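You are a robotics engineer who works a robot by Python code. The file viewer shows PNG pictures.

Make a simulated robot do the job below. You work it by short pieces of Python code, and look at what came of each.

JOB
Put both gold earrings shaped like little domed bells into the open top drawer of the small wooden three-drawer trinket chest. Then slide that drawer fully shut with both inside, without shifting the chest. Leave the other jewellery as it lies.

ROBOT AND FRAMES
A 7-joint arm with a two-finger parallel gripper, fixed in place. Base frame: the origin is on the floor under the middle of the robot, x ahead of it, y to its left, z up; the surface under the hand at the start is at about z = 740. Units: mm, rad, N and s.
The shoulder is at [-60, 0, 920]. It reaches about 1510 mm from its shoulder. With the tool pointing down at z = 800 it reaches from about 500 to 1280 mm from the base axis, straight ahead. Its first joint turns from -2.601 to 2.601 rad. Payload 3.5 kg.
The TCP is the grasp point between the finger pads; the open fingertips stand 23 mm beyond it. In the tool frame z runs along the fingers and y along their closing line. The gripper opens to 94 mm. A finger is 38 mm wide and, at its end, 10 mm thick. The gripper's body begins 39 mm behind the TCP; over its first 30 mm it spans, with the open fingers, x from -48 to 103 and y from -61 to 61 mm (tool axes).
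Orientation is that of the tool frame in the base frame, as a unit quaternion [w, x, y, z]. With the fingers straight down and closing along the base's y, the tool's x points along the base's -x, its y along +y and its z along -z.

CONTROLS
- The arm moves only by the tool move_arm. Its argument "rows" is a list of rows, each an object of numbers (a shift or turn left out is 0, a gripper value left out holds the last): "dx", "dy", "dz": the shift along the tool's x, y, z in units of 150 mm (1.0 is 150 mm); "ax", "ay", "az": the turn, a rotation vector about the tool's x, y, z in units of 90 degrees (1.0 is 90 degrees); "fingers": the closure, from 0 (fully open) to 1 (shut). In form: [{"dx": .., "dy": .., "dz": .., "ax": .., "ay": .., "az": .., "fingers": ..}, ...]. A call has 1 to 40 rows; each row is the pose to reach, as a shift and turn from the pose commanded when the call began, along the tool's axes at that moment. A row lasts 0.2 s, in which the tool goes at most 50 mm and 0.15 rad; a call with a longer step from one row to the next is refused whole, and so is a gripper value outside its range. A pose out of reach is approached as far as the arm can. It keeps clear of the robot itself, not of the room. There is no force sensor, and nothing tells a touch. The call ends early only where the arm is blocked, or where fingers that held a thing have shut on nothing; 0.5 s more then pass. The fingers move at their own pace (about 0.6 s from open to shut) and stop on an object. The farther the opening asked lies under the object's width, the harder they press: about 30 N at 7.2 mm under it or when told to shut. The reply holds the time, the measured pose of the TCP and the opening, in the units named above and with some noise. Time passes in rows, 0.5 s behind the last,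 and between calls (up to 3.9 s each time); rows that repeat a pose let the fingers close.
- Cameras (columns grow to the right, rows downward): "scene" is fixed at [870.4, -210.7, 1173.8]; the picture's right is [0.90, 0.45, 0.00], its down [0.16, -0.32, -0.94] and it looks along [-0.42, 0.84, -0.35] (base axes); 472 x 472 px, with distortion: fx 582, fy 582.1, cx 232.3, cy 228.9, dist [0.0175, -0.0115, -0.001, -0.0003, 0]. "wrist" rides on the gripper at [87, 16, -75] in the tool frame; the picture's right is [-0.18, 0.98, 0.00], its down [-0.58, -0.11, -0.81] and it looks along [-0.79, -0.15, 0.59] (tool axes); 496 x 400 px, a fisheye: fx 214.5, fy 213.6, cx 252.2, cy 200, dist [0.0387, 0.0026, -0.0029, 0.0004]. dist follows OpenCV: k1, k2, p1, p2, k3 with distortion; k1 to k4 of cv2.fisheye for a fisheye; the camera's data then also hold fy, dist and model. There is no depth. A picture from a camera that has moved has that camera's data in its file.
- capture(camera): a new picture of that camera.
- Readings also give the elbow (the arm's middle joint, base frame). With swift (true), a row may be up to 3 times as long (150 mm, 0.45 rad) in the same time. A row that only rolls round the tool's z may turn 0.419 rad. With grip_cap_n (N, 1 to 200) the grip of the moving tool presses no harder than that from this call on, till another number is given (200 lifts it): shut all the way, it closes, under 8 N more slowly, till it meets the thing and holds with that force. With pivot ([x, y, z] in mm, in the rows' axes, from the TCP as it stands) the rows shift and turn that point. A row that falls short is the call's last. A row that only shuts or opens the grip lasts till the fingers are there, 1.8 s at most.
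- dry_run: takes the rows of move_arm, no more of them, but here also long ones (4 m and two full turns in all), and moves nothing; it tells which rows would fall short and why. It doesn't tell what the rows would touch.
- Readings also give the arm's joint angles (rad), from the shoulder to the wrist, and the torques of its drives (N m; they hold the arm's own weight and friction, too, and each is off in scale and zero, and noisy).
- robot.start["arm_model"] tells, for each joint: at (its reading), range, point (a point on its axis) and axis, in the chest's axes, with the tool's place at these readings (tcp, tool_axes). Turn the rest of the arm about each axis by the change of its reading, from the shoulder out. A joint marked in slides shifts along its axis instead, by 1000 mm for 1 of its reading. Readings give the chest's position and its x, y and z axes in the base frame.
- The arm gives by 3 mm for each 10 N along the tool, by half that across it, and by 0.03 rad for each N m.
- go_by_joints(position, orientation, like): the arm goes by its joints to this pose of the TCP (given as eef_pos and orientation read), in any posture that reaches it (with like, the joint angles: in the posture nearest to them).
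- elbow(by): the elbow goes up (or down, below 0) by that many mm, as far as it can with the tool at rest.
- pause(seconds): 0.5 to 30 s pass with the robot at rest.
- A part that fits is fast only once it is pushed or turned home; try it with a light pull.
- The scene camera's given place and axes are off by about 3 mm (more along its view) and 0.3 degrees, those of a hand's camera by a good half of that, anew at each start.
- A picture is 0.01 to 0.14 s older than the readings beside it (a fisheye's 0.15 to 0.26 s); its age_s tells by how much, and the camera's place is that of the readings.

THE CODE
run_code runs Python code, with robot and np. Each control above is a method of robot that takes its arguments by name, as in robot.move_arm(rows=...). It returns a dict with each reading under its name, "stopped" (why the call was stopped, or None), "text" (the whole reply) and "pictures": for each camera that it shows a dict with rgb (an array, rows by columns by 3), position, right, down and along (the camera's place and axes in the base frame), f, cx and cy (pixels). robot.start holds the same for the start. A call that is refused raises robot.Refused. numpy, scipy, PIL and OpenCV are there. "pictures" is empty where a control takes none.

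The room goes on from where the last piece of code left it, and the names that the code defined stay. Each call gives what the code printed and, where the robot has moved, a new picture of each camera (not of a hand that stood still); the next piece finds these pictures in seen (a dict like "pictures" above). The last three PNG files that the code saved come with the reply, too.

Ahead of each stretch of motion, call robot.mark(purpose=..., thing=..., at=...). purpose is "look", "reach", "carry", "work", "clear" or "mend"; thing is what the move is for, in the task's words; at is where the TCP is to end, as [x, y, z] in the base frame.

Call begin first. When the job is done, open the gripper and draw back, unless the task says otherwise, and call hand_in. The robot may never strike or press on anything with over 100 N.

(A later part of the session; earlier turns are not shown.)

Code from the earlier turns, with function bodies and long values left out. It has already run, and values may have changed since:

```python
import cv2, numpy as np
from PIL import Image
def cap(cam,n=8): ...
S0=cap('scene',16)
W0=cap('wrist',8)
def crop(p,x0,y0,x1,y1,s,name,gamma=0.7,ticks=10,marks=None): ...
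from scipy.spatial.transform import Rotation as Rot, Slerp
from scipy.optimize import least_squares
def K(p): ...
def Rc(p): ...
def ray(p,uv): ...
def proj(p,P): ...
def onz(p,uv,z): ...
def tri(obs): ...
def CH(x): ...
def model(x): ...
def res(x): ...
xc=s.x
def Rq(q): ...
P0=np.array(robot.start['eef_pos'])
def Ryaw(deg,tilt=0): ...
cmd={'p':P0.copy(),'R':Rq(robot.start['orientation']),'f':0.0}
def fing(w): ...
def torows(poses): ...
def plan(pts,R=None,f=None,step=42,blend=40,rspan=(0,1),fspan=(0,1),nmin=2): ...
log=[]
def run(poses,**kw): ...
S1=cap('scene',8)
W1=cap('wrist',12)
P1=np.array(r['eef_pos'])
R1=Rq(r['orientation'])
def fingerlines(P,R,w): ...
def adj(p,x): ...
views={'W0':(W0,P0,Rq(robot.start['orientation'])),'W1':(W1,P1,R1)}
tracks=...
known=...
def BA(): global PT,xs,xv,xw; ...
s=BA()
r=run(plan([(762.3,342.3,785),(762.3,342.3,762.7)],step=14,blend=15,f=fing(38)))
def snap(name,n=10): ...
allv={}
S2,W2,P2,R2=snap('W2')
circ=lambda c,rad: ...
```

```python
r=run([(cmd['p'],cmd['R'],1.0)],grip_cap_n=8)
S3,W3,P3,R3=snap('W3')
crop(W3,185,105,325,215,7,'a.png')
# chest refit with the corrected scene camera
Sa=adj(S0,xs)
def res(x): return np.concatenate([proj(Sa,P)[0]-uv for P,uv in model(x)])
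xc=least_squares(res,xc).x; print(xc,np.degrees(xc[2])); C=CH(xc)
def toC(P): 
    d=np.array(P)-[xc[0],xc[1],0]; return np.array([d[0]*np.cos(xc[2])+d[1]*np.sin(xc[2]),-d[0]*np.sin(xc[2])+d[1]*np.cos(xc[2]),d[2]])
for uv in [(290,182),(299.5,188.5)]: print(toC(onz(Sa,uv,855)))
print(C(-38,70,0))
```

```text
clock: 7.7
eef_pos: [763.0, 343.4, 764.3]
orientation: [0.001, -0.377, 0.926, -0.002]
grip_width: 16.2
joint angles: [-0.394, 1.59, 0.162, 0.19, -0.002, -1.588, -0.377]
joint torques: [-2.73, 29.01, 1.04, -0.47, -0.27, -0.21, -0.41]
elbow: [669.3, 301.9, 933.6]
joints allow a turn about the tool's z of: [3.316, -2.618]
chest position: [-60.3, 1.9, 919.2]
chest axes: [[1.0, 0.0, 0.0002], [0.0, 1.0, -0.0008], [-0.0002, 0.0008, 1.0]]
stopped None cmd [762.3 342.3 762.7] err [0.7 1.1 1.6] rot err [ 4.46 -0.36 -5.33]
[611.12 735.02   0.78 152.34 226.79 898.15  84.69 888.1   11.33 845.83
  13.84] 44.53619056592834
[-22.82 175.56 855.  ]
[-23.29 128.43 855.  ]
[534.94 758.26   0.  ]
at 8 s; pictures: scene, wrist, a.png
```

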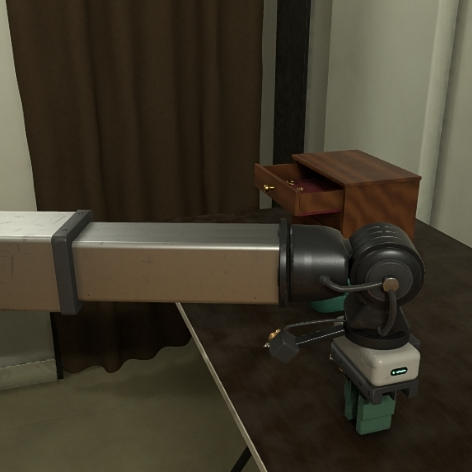

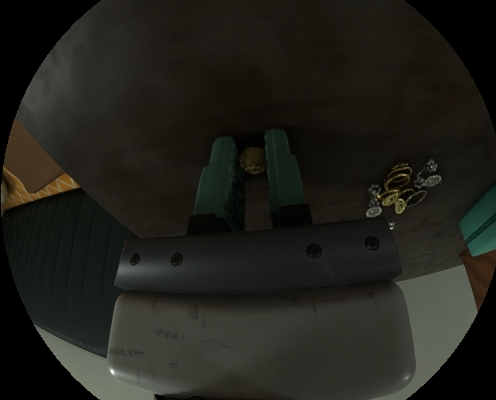

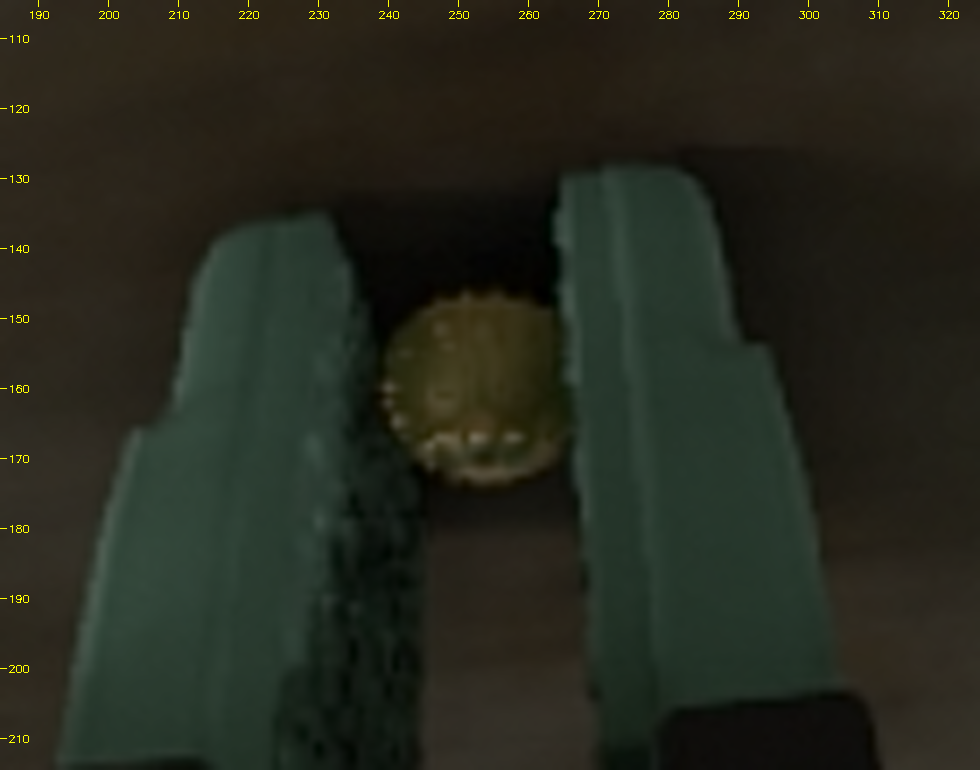

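```python
tgt=C(-40,68,874)
robot.mark(purpose='carry',thing='first gold bell earring',at=[float(v) for v in tgt])
r=run(plan([(762.3,342.3,850),(620,620,960),C(-40,68,945)],Ryaw(44.5),blend=70,step=42))
S4,W4,P4,R4=snap('W4')
crop(W4,110,30,470,250,3,'a.png',ticks=20)
crop(S4,235,100,435,275,5,'b.png')
```

```text
clock: 12.1
eef_pos: [535.1, 753.9, 948.6]
orientation: [0.001, -0.38, 0.925, 0.0]
grip_width: 16.2
joint angles: [-0.901, 1.778, 0.208, 0.232, 0.002, -1.775, 0.122]
joint torques: [-1.96, 32.69, 9.74, 5.45, -0.1, -0.34, -0.49]
elbow: [472.9, 675.0, 1101.0]
joints allow a turn about the tool's z of: [2.793, -3.142]
chest position: [-60.4, 2.5, 919.2]
chest axes: [[1.0, 0.0001, 0.0003], [-0.0001, 1.0, -0.0014], [-0.0003, 0.0014, 1.0]]
stopped None cmd [534.92 755.44 945.  ] err [ 0.18 -1.54  3.6 ] rot err [ 0.76 -1.85 -2.91]
at 12 s; pictures: scene, wrist, a.png, b.png
```

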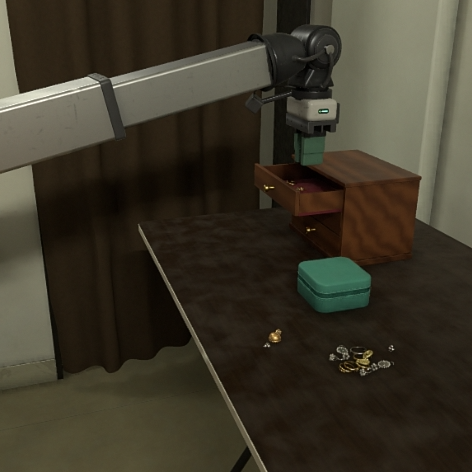

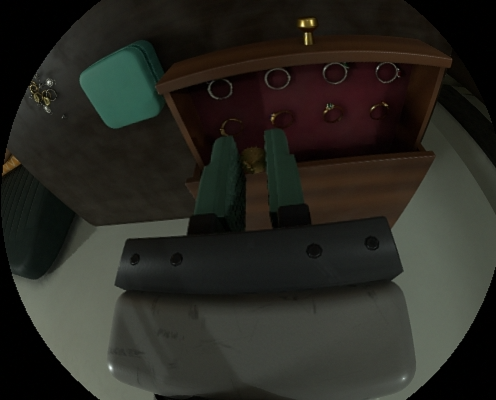

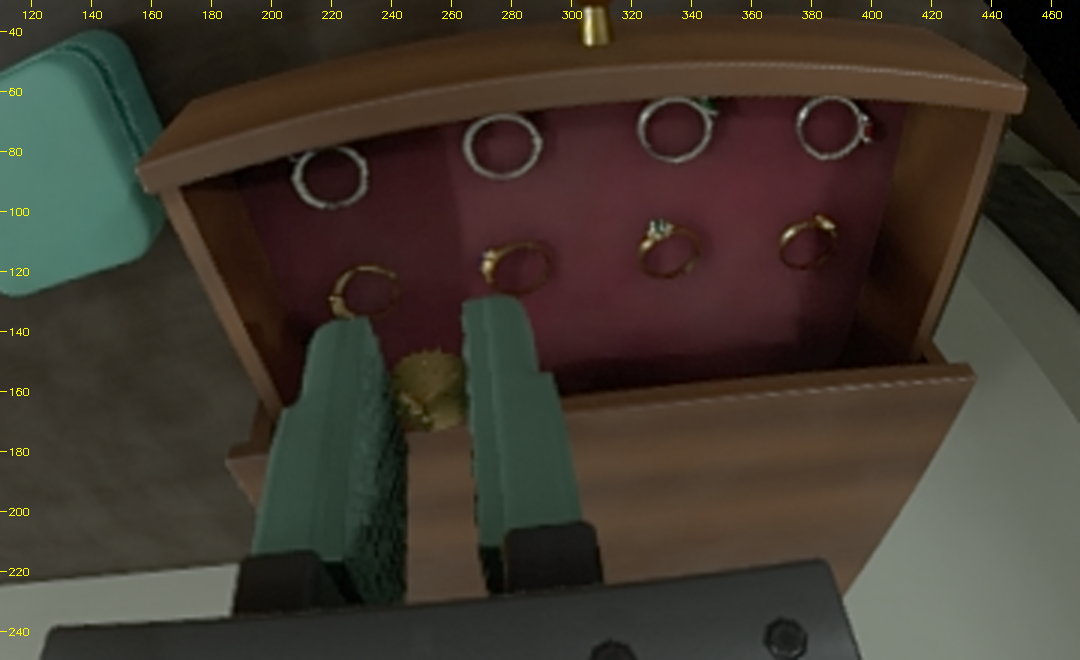

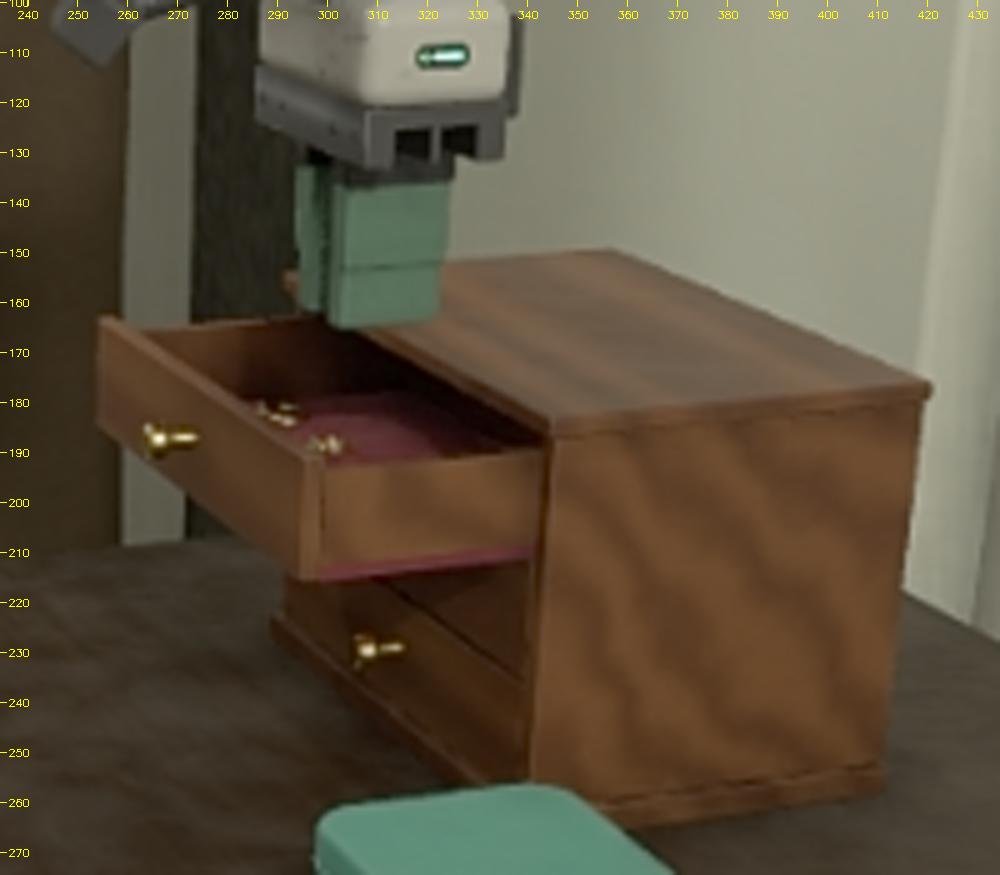

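```python
crop(W4,145,60,305,200,7,'a.png')
crop(W4,290,10,460,170,7,'b.png')
crop(W4,20,60,100,130,9,'c.png')
```

```text
at 12 s; pictures: a.png, b.png, c.png
```

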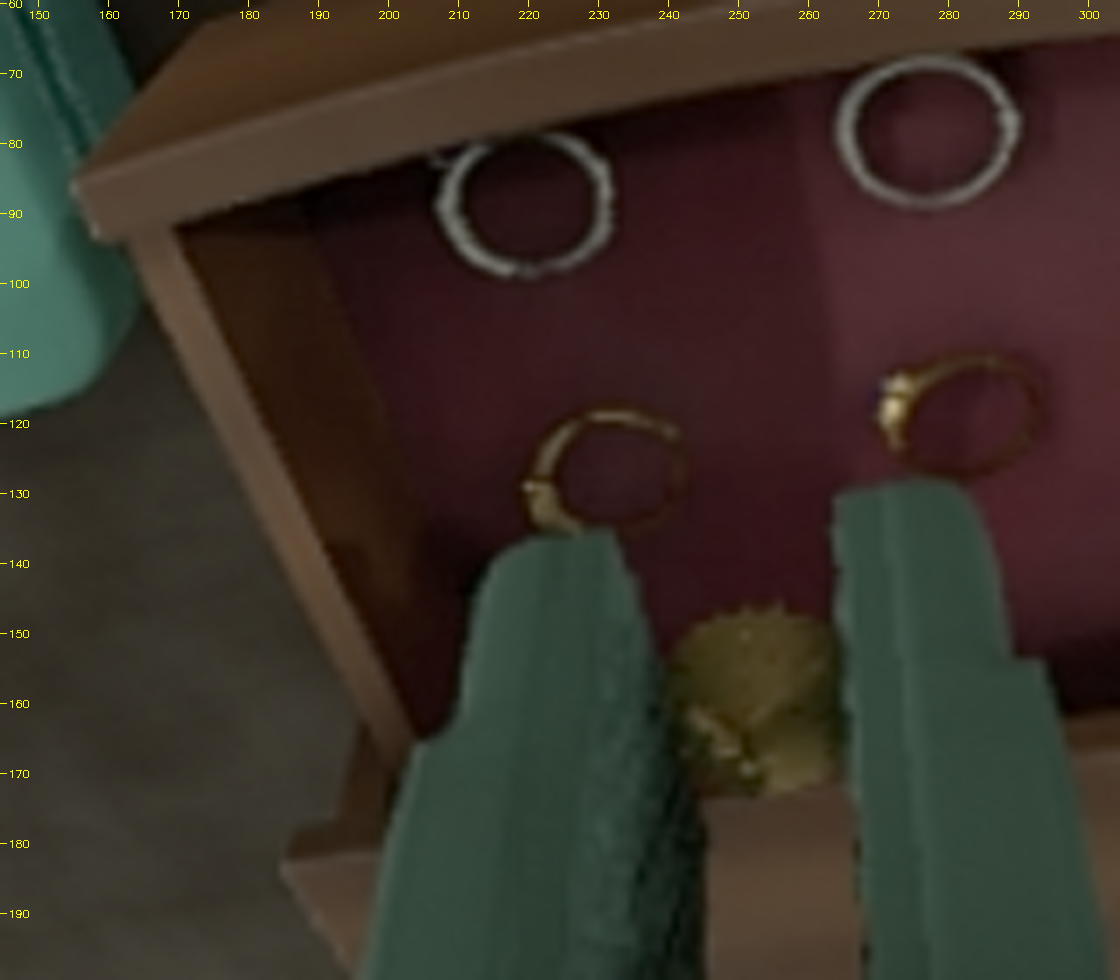

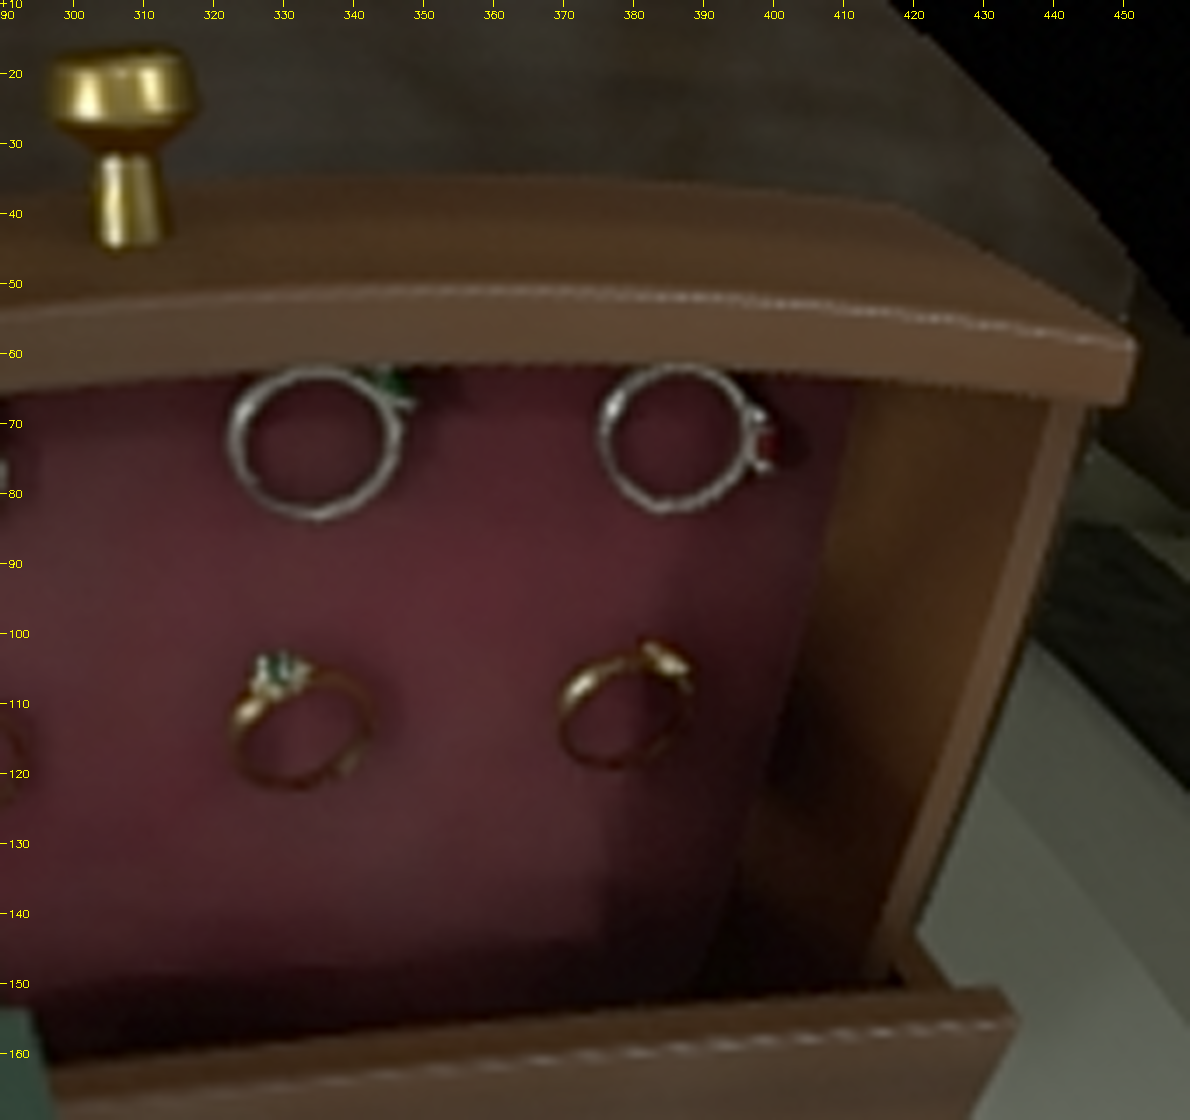

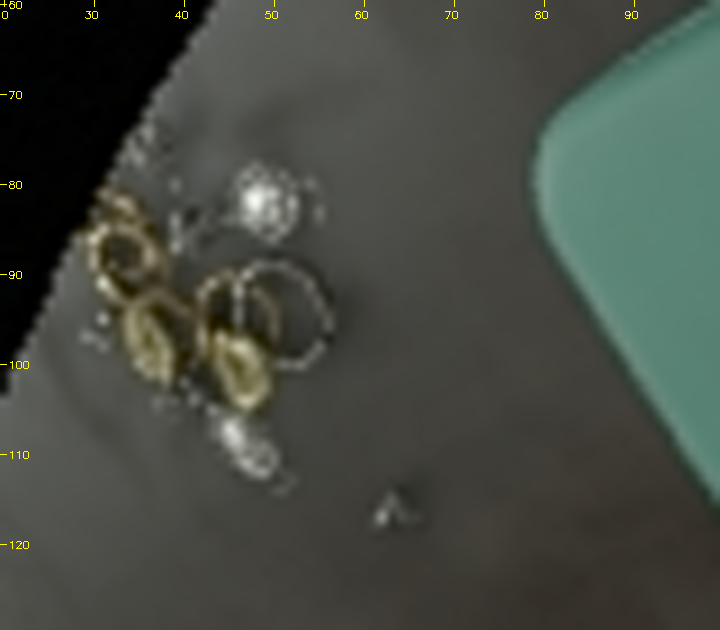

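```python
views['W4']=allv['W4']
for t,uv in dict(st2=(63.3,115.7),ov=(46.8,109),ov2=(49.3,82),g1=(46.3,100.5),sr=(51,94.3)).items(): tracks[t]['W4']=uv
tracks.update({'tn':{'S':(343.8,184),'W4':(184.7,183.3)},'tf':{'S':(291.3,154),'W4':(435,155.3)},
 'dn':{'S':(295,191.3),'W4':(154.7,86)},'df':{'S':(254.3,163),'W4':(451.8,58.5)},
 'dn2':{'S':(299,190.8),'W4':(158.3,94.3)},'df2':{'S':(257.8,162.7),'W4':(450,67.3)},
 'dnb':{'S':(294.5,215.5),'W4':(173.5,63.5)},'dfb':{'S':(254,184),'W4':(418,38.7)},
 'knob':{'S':(266,187.3),'W4':(307,22.5)},'r4':{'S':(290,182),'W4':(378.7,111)},'r3':{'S':(299.8,189),'W4':(332.5,113.3)}})
known+= [('S','W4',(19,-18,23),(302,165.4)),('S','W4',(-19,-18,23),(322.3,163.7))]
s=BA()
for t in list(tracks)[8:]: print(t,toC(PT[t]))
W4=adj(allv['W4'][0],xw+xv['W4']); print(xv['W4'], toC(P4))
def topview(W,z,name,a0=-110,a1=40,b0=-5,b1=235,s=5):
    A,B=np.meshgrid(np.arange(a0,a1,1/s),np.arange(b0,b1,1/s),indexing='ij')
    P=C(0,0,z)+A.reshape(-1,1)*(C(1,0,0)-C(0,0,0))+B.reshape(-1,1)*(C(0,1,0)-C(0,0,0))
    uv=proj(W,P).reshape(*A.shape,2).astype(np.float32)
    im=cv2.remap((255*(W['rgb']/255)**.7).astype(np.float32),uv[...,0],uv[...,1],cv2.INTER_CUBIC).clip(0,255).astype(np.uint8)
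    for a in range(a0//10*10+10,a1,10): cv2.line(im,(0,(a-a0)*s),(8,(a-a0)*s),(255,255,0)); cv2.putText(im,str(a),(10,(a-a0)*s+4),0,.35,(255,255,0))
    for b in range(b0//10*10+10,b1,10): cv2.line(im,((b-b0)*s,0),((b-b0)*s,8),(255,255,0)); cv2.putText(im,str(b),((b-b0)*s-8,20),0,.35,(255,255,0))
    Image.fromarray(im).save(name)
topview(W4,851,'a.png'); topview(W4,887,'b.png')
for z in (847,849,851,853): print(z,toC(onz(W4,(405,97),z)),toC(onz(W4,(197,113),z)))
for z in (885,887): print(z,toC(onz(W4,(431.5,100),z)),toC(onz(W4,(182,120),z)))
```

```text
scene [-0.41 -2.4  -2.81] [ 3.97 -2.68 -3.28] wrist [-0.54 -0.89  3.24] [-0.47  0.92 -0.24] rms 0.6205293159612874 max 2.493590535056368
bell2 [763.05 343.03 743.14]
st2 [755.12 506.03 743.95]
ov [754.55 466.36 741.84]
ov2 [695.15 474.04 741.93]
fl1 [690.   446.66 745.11]
fl2 [735.33 430.92 744.81]
g1 [730.86 471.17 747.85]
sr [716.26 480.17 744.51]
cb [718.84 847.09 741.08]
ct [719.16 845.43 901.18]
tn [610.78 734.15 901.36]
tf [452.64 890.45 903.44]
dn [541.68 683.3  892.06]
df [401.28 822.82 894.03]
dn2 [546.44 687.61 892.16]
df2 [405.78 827.91 894.1 ]
dnb [541.62 683.05 848.32]
dfb [400.66 822.94 850.49]
knob [460.55 743.7  872.21]
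r4 [470.7  848.26 857.71]
r3 [502.76 817.46 855.62]
cb [155.38   4.34 741.08]
ct [154.45   2.93 901.18]
tn [ -0.86  -0.38 901.36]
tf [ -3.95 221.95 903.44]
dn [-85.77  11.84 892.06]
df [-88.   209.77 894.03]
dn2 [-79.36  11.57 892.16]
df2 [-81.22 210.23 894.1 ]
dnb [-85.99  11.71 848.32]
dfb [-88.35 210.28 850.49]
knob [-101.24  111.79  872.21]
r4 [-20.68 179.21 857.71]
r3 [-19.42 134.77 855.62]
[-0.07 -0.19 -0.04  0.   -0.   -0.  ] [-40.95  66.78 948.6 ]
847 [-29.35 212.17 847.  ] [-34.96  14.07 847.  ]
849 [-30.45 210.66 849.  ] [-36.    14.85 849.  ]
851 [-31.55 209.15 851.  ] [-37.04  15.64 851.  ]
853 [-32.65 207.64 853.  ] [-38.07  16.43 853.  ]
885 [-48.48 210.68 885.  ] [-51.86  15.85 885.  ]
887 [-49.6  208.77 887.  ] [-52.93  16.84 887.  ]
at 12 s; pictures: a.png, b.png
```

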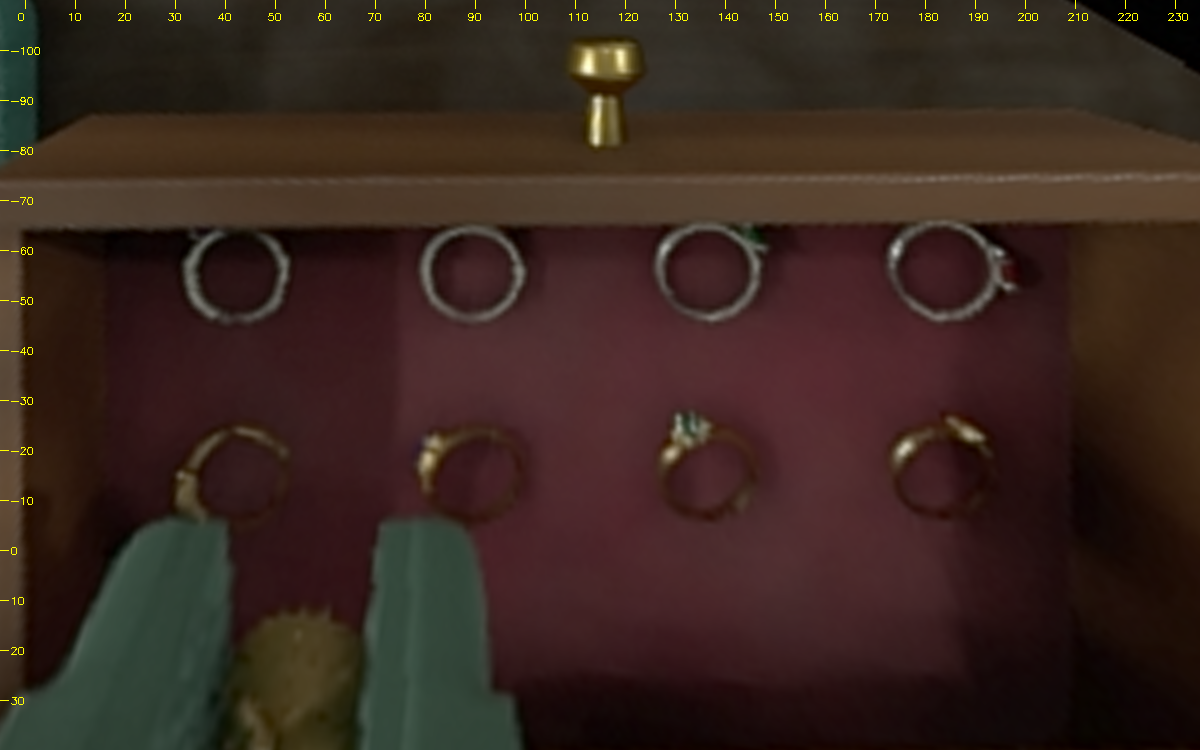

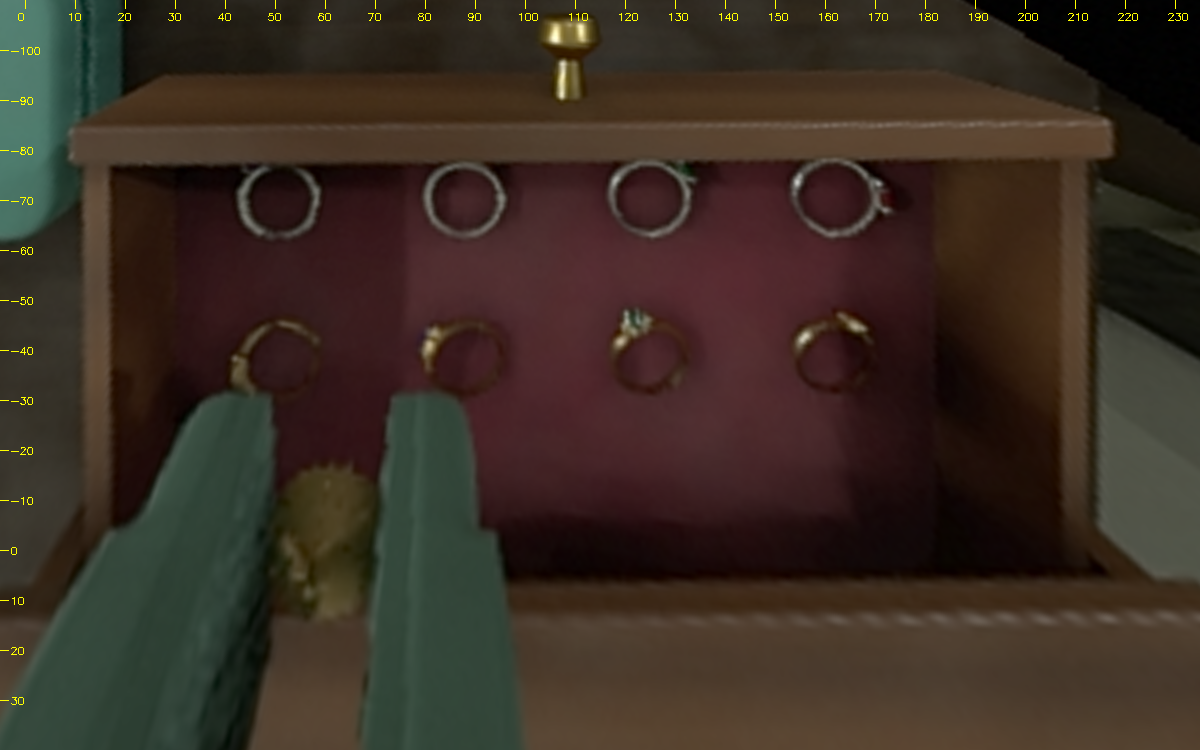

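```python
tgt=C(-41,65.5,882)
robot.mark(purpose='carry',thing='first gold bell earring',at=[float(v) for v in tgt])
r=run(plan([C(-40.3,66.7,879.3)],step=18))
S5,W5,P5,R5=snap('W5'); print(toC(P5))
crop(W5,130,20,330,200,5,'a.png')
crop(W5,290,20,490,200,5,'b.png')
topview(W5,854.5,'c.png')
```

```text
clock: 13.5
eef_pos: [538.0, 753.0, 881.9]
orientation: [0.001, -0.38, 0.925, 0.0]
grip_width: 16.2
joint angles: [-0.901, 1.71, 0.202, 0.227, 0.002, -1.709, 0.12]
joint torques: [-2.04, 32.23, 7.5, 4.4, -0.37, -0.2, -0.31]
elbow: [474.5, 672.6, 1042.8]
joints allow a turn about the tool's z of: [2.793, -3.142]
chest position: [-60.4, 2.5, 919.2]
chest axes: [[1.0, 0.0, 0.0003], [0.0, 1.0, -0.0015], [-0.0003, 0.0015, 1.0]]
stopped None cmd [535.62 754.3  879.3 ] err [ 2.38 -1.3   2.6 ] rot err [ 0.76 -1.85 -2.91]
[-39.51  64.1  881.9 ]
at 14 s; pictures: scene, wrist, a.png, b.png, c.png
```

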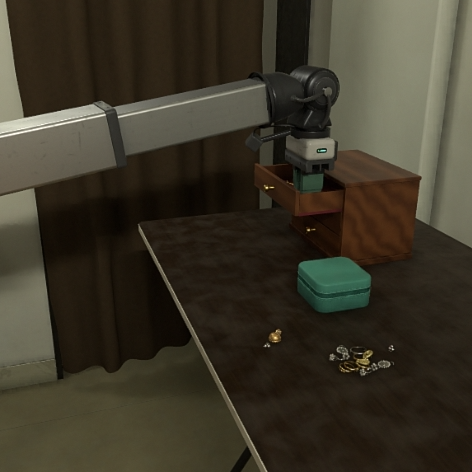

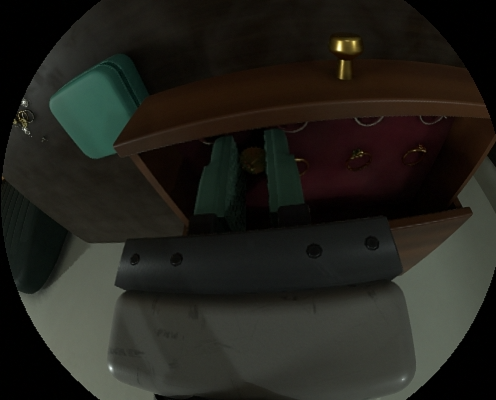

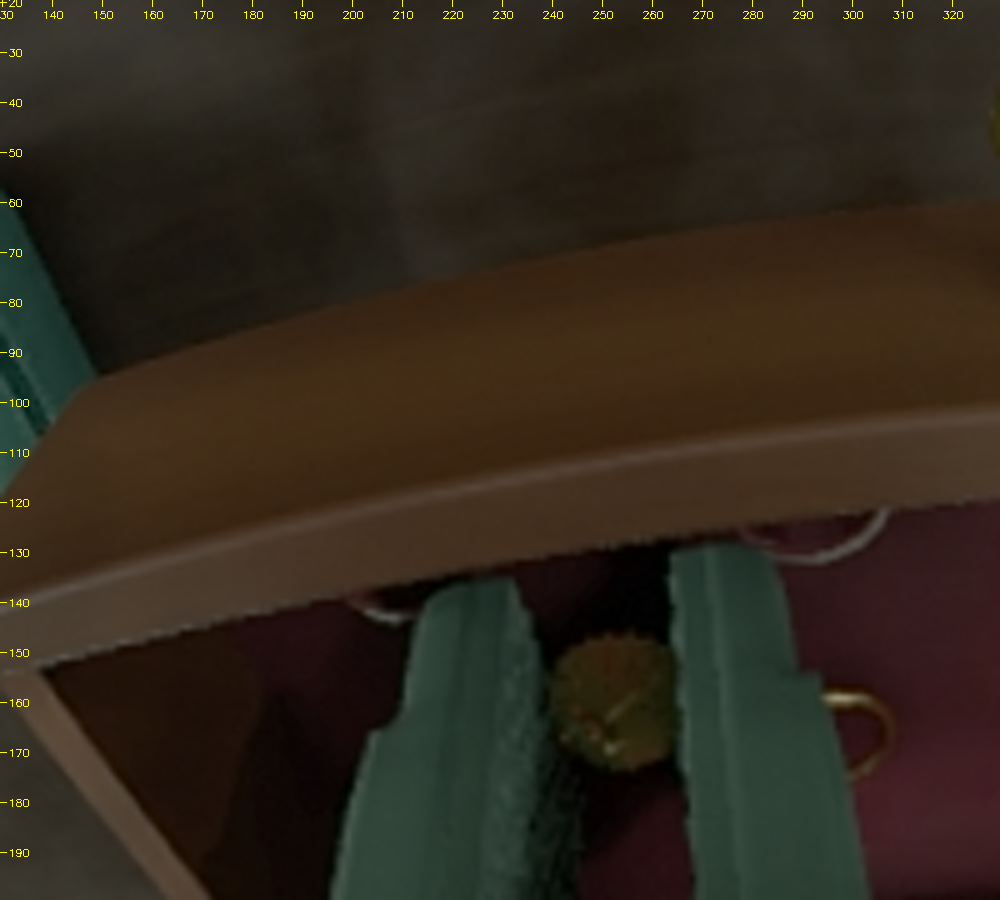

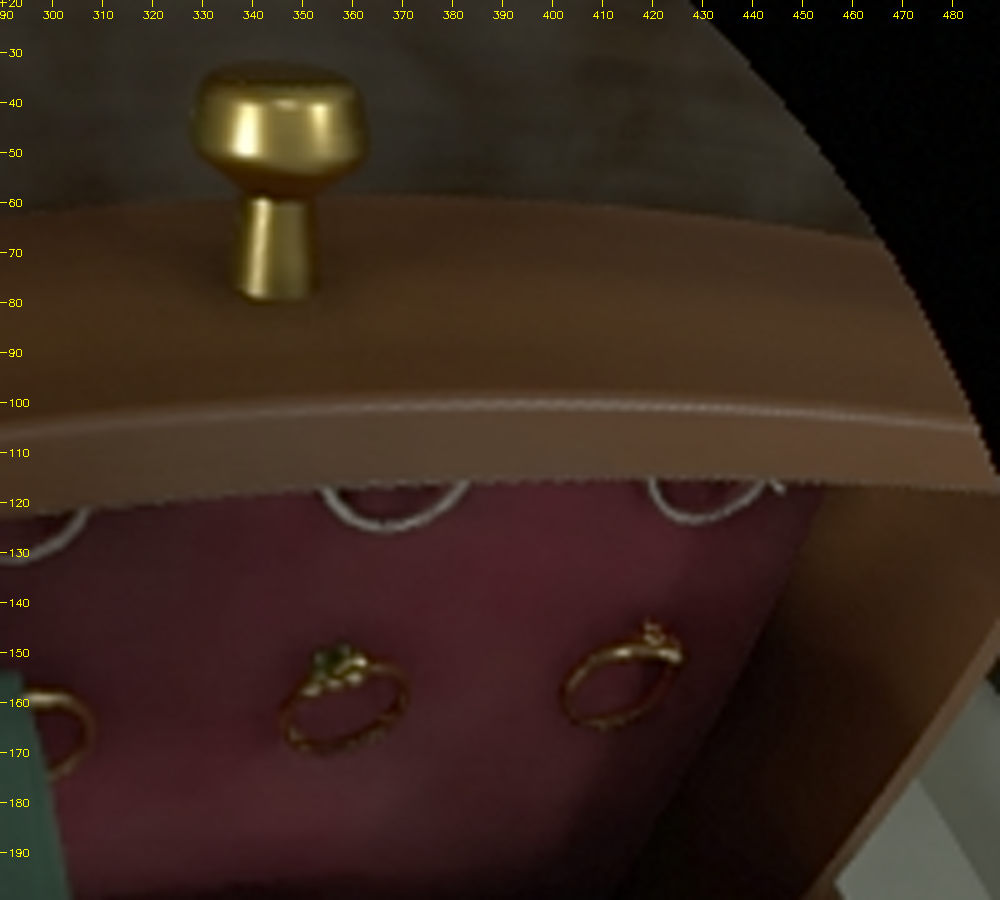

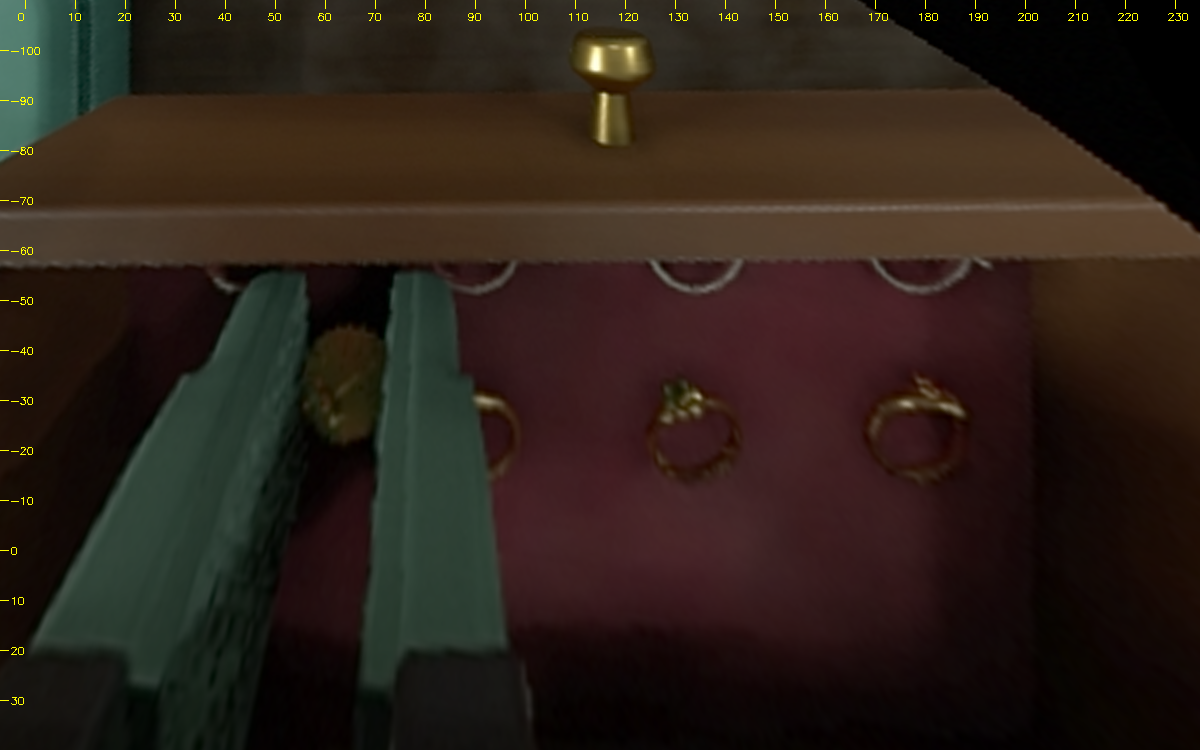

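```python
views['W5']=allv['W5']
new=dict(r3=(358.3,161),r4=(413.7,156.7),knob=(345.5,45),dn=(113.3,145.8),dn2=(118,157.3),dnb=(147,96),tf=(472.5,212.5),st2=(44,139))
for t,uv in new.items():
    X,e=tri([(W4,tracks[t]['W4']),(W5,uv)]); print(t,toC(X),e,proj(adj(S0,xs),X),tracks[t]['S'])
crop(W5,10,85,170,175,7,'a.png'); crop(W5,420,180,496,240,8,'b.png')
crop(S0,250,150,330,220,12,'c.png')
```

```text
r3 [-12.32 138.6  844.64] [0.4, 0.4] [[302.87 193.32]] (299.8, 189)
r4 [-13.19 186.85 845.78] [0.6, 0.6] [[292.63 186.2 ]] (290, 182)
knob [-100.26  113.93  862.74] [0.5, 0.5] [[265.54 191.85]] (266, 187.3)
dn [-82.56   5.62 881.01] [0.2, 0.2] [[298.39 198.25]] (295, 191.3)
dn2 [-77.09   6.79 884.08] [0.6, 0.6] [[301.15 196.04]] (299, 190.8)
dnb [-82.2   4.  829.6] [0.3, 0.3] [[297.71 226.99]] (294.5, 215.5)
tf [  5.93 235.17 893.05] [1.0, 1.0] [[292.71 157.35]] (291.3, 154)
st2 [ -54.14 -283.38  727.52] [0.6, 0.6] [[399.83 365.18]] (391, 348)
at 14 s; pictures: a.png, b.png, c.png
```

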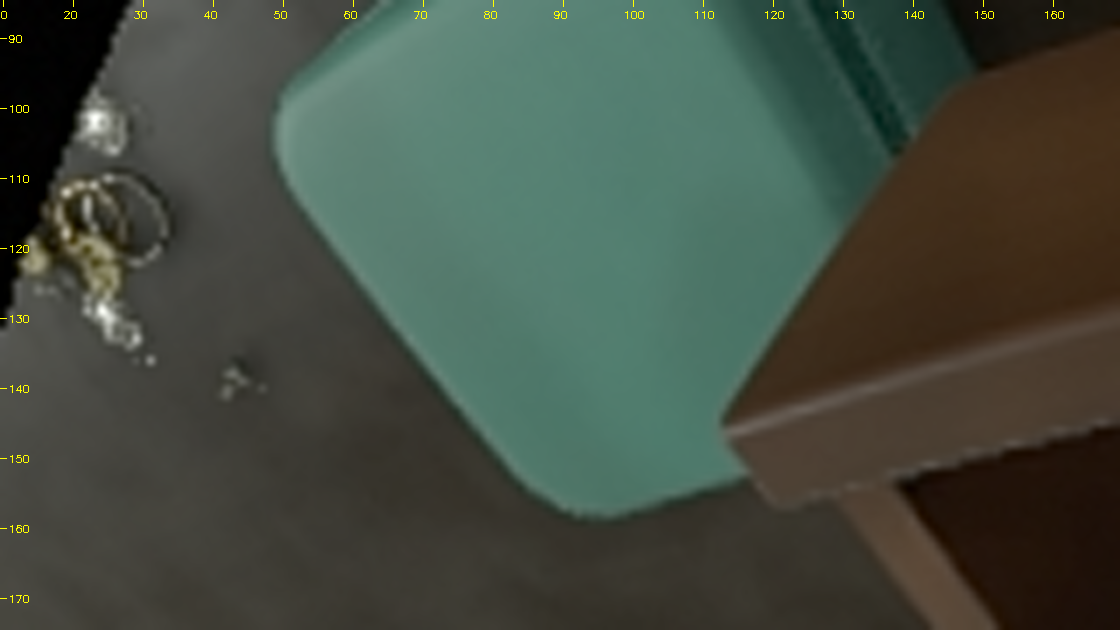

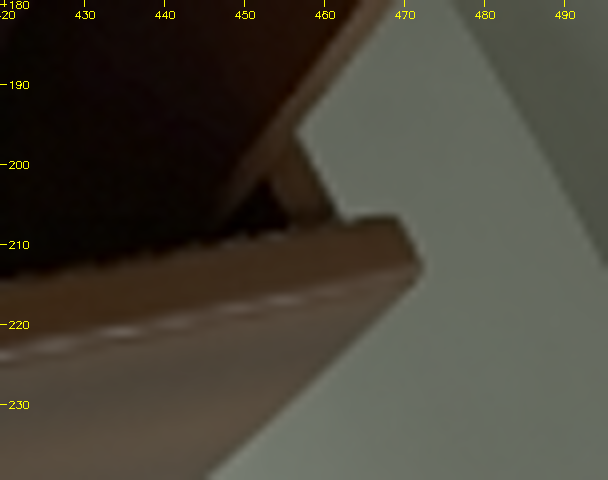

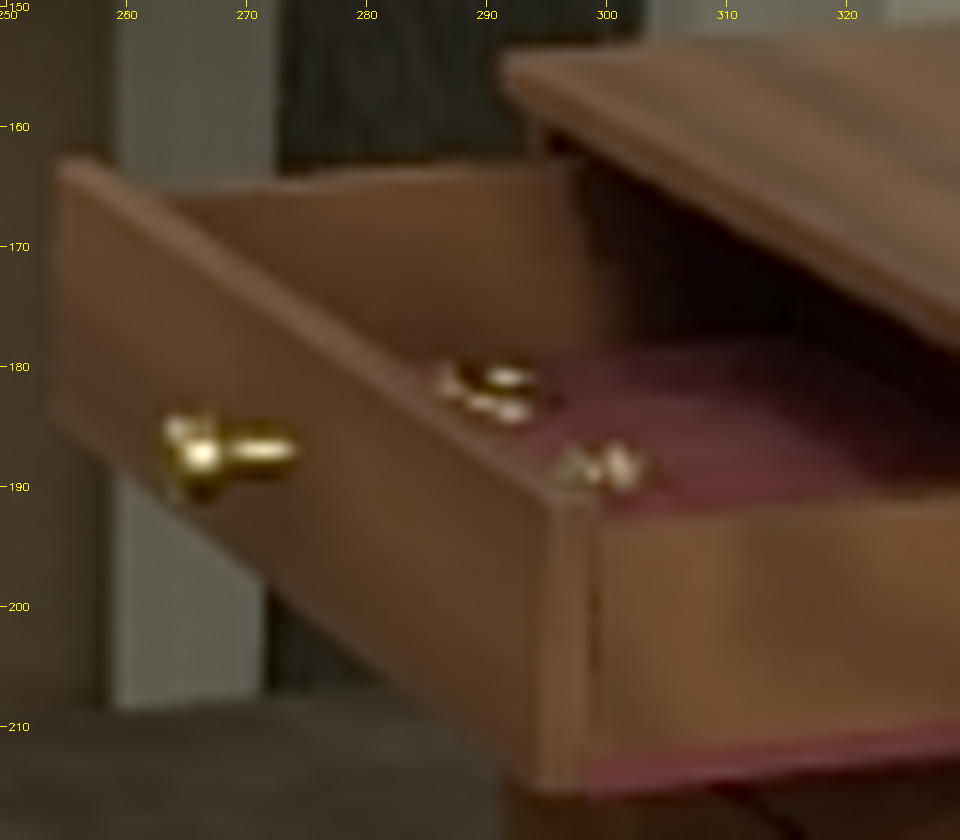

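```python
W5b=cap('wrist',10); S5b=cap('scene',10)
print(W5b['position'],allv['W5'][0]['position'],W5b['age_s'],allv['W5'][0]['age_s'],allv['W4'][0]['age_s'])
d=np.abs(W5b['rgb']-W5['rgb']).mean(2); print(d.mean(),d.max())
Sa=adj(S0,xs)
def body(P,R): return [P+R.apply([[19,-18,23],[-19,-18,23],[-19,-18,0]]),P+R.apply([[30,-61,-39],[-30,-61,-39]])]
crop(S4,270,90,350,200,8,'a.png',marks=[proj(Sa,l) for l in body(P4,R4)])
crop(S5b,270,90,350,200,8,'b.png',marks=[proj(Sa,l) for l in body(P5,R5)])
g=lambda p,y0,y1:p['rgb'][y0:y1,295:337].mean(2).astype(np.float32)
up=lambda a:cv2.resize(a,None,fx=8,fy=8,interpolation=cv2.INTER_CUBIC)
for S in (S5,S5b):
    m=cv2.matchTemplate(up(S['rgb'][120:185,290:345].mean(2).astype(np.float32)),up(S4['rgb'][105:131,308:334].mean(2).astype(np.float32)),cv2.TM_CCOEFF_NORMED); l=cv2.minMaxLoc(m)[3]; print(l[0]/8+290-308,l[1]/8+120-105)
print(proj(Sa,P5+R5.apply([0,-61,-60]))-proj(Sa,P4+R4.apply([0,-61,-60])))
```

```text
[463.8 704.  955.9] [463.8 704.  955.9] 0.225 0.225 0.228
0.705869623655914 3.9666666666666686
-1.75 39.375
-1.75 39.375
[[-0.85 40.14]]
at 14 s; pictures: a.png, b.png
```

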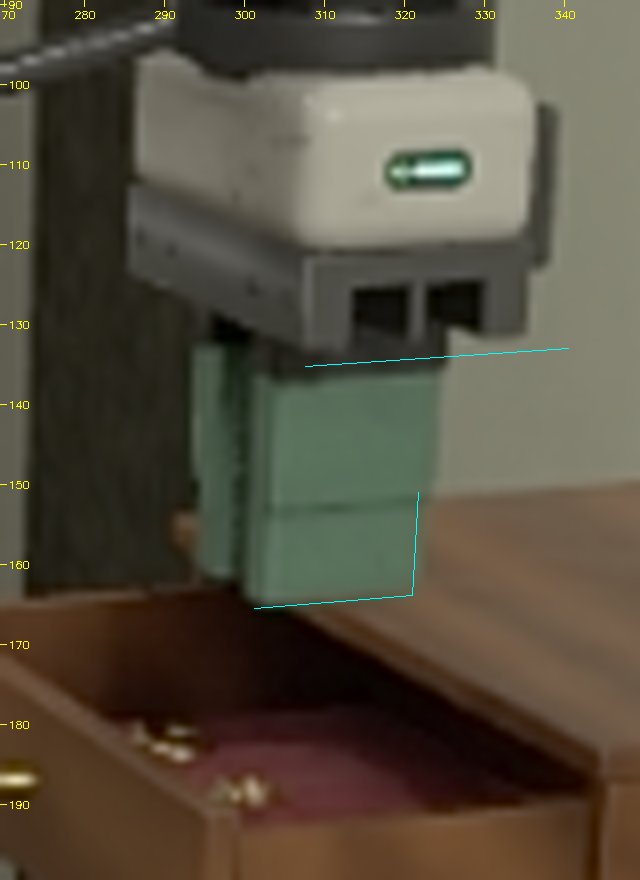

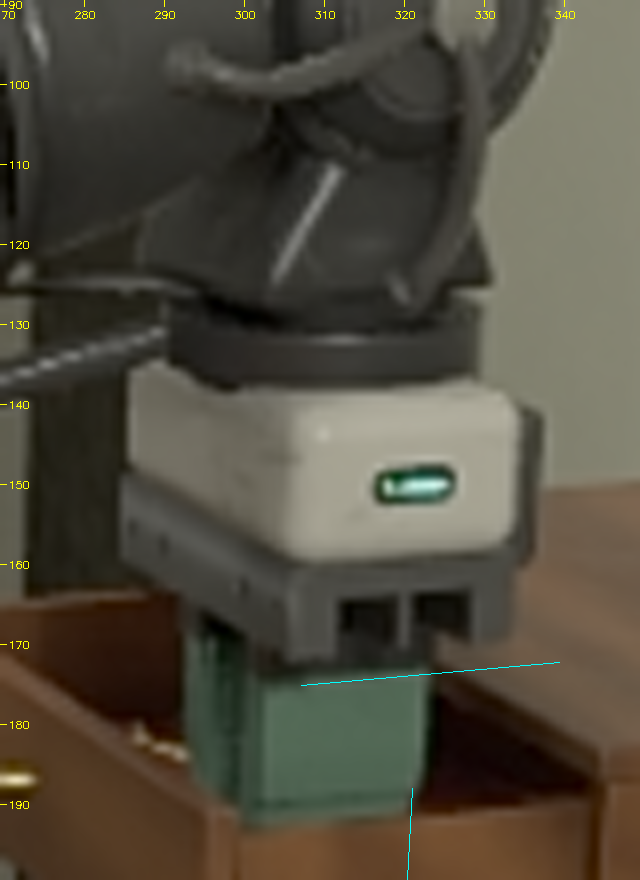

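```python
for t,uv in new.items(): tracks[t]['W5']=uv
tracks['dn2']['W5']=(120.5,157.3); tracks['st2']['W5']=(43.2,138.8); tracks['sr']['W5']=(27.7,115.7); tracks['dn']['W5']=(112.5,146)
known+=[('S','W5',(19,-18,23),(300.5,203.3))]
lagdir={'W0':np.zeros(3),'W1':np.array([0,0,1.]),'W4':np.array([.53,-.84,.1]),'W5':np.array([0,0,1.])}
def BA():
    global xs,xw,xv,PT,cams
    vn=list(views); tn=list(tracks)
    def un(x): return x[:6],x[6:12],{v:x[12+7*i:19+7*i] for i,v in enumerate(vn)},{t:x[12+7*len(vn)+3*i:][:3] for i,t in enumerate(tn)}
    def mk(a,b,c):
        cams={'S':adj(S0,a)}
        for v in vn:
            q=adj(views[v][0],b+np.r_[0,0,0,c[v][3:6]]); q['position']=q['position']+c[v][:3]+lagdir[v]*c[v][6]; cams[v]=q
        return cams
    def f(x):
        a,b,c,pt=un(x); cams=mk(a,b,c)
        r=[a/[3,3,6,.005,.005,.005],b/[1.8,1.8,3.5,.003,.003,.003]]+[(c[v]-[0,0,0,0,0,0,2])/[.7,.7,.7,.0025,.0025,.0025,2] for v in vn]
        for t in tn:
            for v,uv in tracks[t].items(): r.append((proj(cams[v],pt[t])[0]-uv)/.5)
        for cam,v,tp,uv in known:
            cc=cams['S'] if cam=='S' else adj(views[v][0],b)
            r.append((proj(cc,views[v][1]+(c[v][:3] if cam=='S' else 0)+views[v][2].apply(tp))[0]-uv)/(.6 if cam=='S' else 1.2))
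        return np.concatenate(r)
    x0=np.r_[np.zeros(12+7*len(vn)),np.concatenate([tri([(S0 if v=='S' else views[v][0],uv) for v,uv in tracks[t].items()])[0] for t in tn])]
    s=least_squares(f,x0,x_scale='jac',loss='soft_l1',max_nfev=60); xs,xw,xv,PT=un(s.x); cams=mk(xs,xw,xv)
    print('scene',xs[:3],xs[3:]*1000,'wrist',xw[:3],xw[3:]*1000,'rms',np.sqrt(np.mean(s.fun**2)),'max',abs(s.fun).max())
    for v in vn: print(v,xv[v])
    for t in tn: print(t,PT[t],toC(PT[t]))
BA()
```

```text
scene [-0.85 -1.73 -1.52] [ 4.67 -2.09 -4.45] wrist [-0.62 -0.99  3.86] [ 0.64  0.78 -0.53] rms 0.6402720134346995 max 2.6214392785252016
W0 [ 0.02  0.02  0.07 -0.   -0.   -0.    2.  ]
W1 [-0.33  0.07 -0.06  0.    0.    0.    1.49]
W4 [-0.2  -0.07  0.06  0.   -0.   -0.    0.11]
W5 [ 0.76 -0.02 -0.15 -0.    0.    0.    4.72]
bell2 [763.   343.06 743.66] [-166.65 -385.91  743.66]
st2 [755.   506.02 744.46] [ -58.06 -264.14  744.46]
ov [754.42 466.39 742.32] [ -86.27 -291.98  742.32]
ov2 [695.04 474.07 742.48] [-123.2  -244.86  742.48]
fl1 [689.92 446.74 745.59] [-146.02 -260.75  745.59]
fl2 [735.24 430.99 745.28] [-124.76 -303.76  745.28]
g1 [730.75 471.21 748.33] [ -99.76 -271.94  748.33]
sr [716.16 480.03 745.13] [-103.96 -255.42  745.13]
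cb [718.51 848.52 741.05] [156.15   5.58 741.05]
ct [718.94 845.28 901.51] [154.18   2.98 901.51]
tn [610.5  734.04 901.32] [ -1.13  -0.26 901.32]
tf [452.13 891.73 901.84] [ -3.42 223.22 901.84]
dn [541.61 683.07 892.12] [-85.98  11.73 892.12]
df [401.79 821.86 894.36] [-88.31 208.72 894.36]
dn2 [546.4  687.65 892.37] [-79.35  11.63 892.37]
df2 [406.29 826.87 894.46] [-81.59 209.13 894.46]
dnb [541.39 682.91 847.83] [-86.25  11.76 847.83]
dfb [401.08 822.   850.92] [-88.71 209.31 850.92]
knob [460.8  743.36 872.42] [-101.3   111.38  872.42]
r4 [470.79 847.02 858.29] [-21.48 178.25 858.29]
r3 [502.76 816.16 856.86] [-20.33 133.84 856.86]
at 14 s; pictures: none, as the robot has not moved
```

```python
robot.mark(purpose='clear',thing='first gold bell earring',at=[float(v) for v in C(-40,65,882)])
r=run([(cmd['p'],cmd['R'],fing(28))])
S6,W6,P6,R6=snap('W6'); print(toC(P6))
crop(W6,185,105,325,215,7,'a.png',gamma=.55)
Sa=adj(S0,xs)
B1=onz(Sa,(274.3,337),743.7); ST=onz(Sa,(266.5,345),743.5); print(B1,ST,np.degrees(np.arctan2(*(B1-ST)[1::-1])))
crop(S6,255,322,295,357,20,'b.png')
```

```text
clock: 14.1
eef_pos: [538.2, 753.1, 881.7]
orientation: [0.001, -0.38, 0.925, 0.0]
grip_width: 28.1
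joint angles: [-0.901, 1.71, 0.202, 0.227, 0.0, -1.709, 0.12]
joint torques: [-3.04, 31.18, 5.99, 4.55, -0.18, -0.21, -0.47]
elbow: [475.9, 676.1, 1040.7]
joints allow a turn about the tool's z of: [2.793, -3.142]
chest position: [-60.4, 2.5, 919.2]
chest axes: [[1.0, 0.0, 0.0003], [0.0, 1.0, -0.0014], [-0.0003, 0.0014, 1.0]]
stopped None cmd [535.62 754.3  879.3 ] err [ 2.58 -1.2   2.4 ] rot err [ 0.76 -1.85 -2.91]
[-39.3   64.03 881.7 ]
[600.87 460.74 743.7 ] [599.33 436.52 743.5 ] 86.3791365159252
at 14 s; pictures: scene, wrist, a.png, b.png
```

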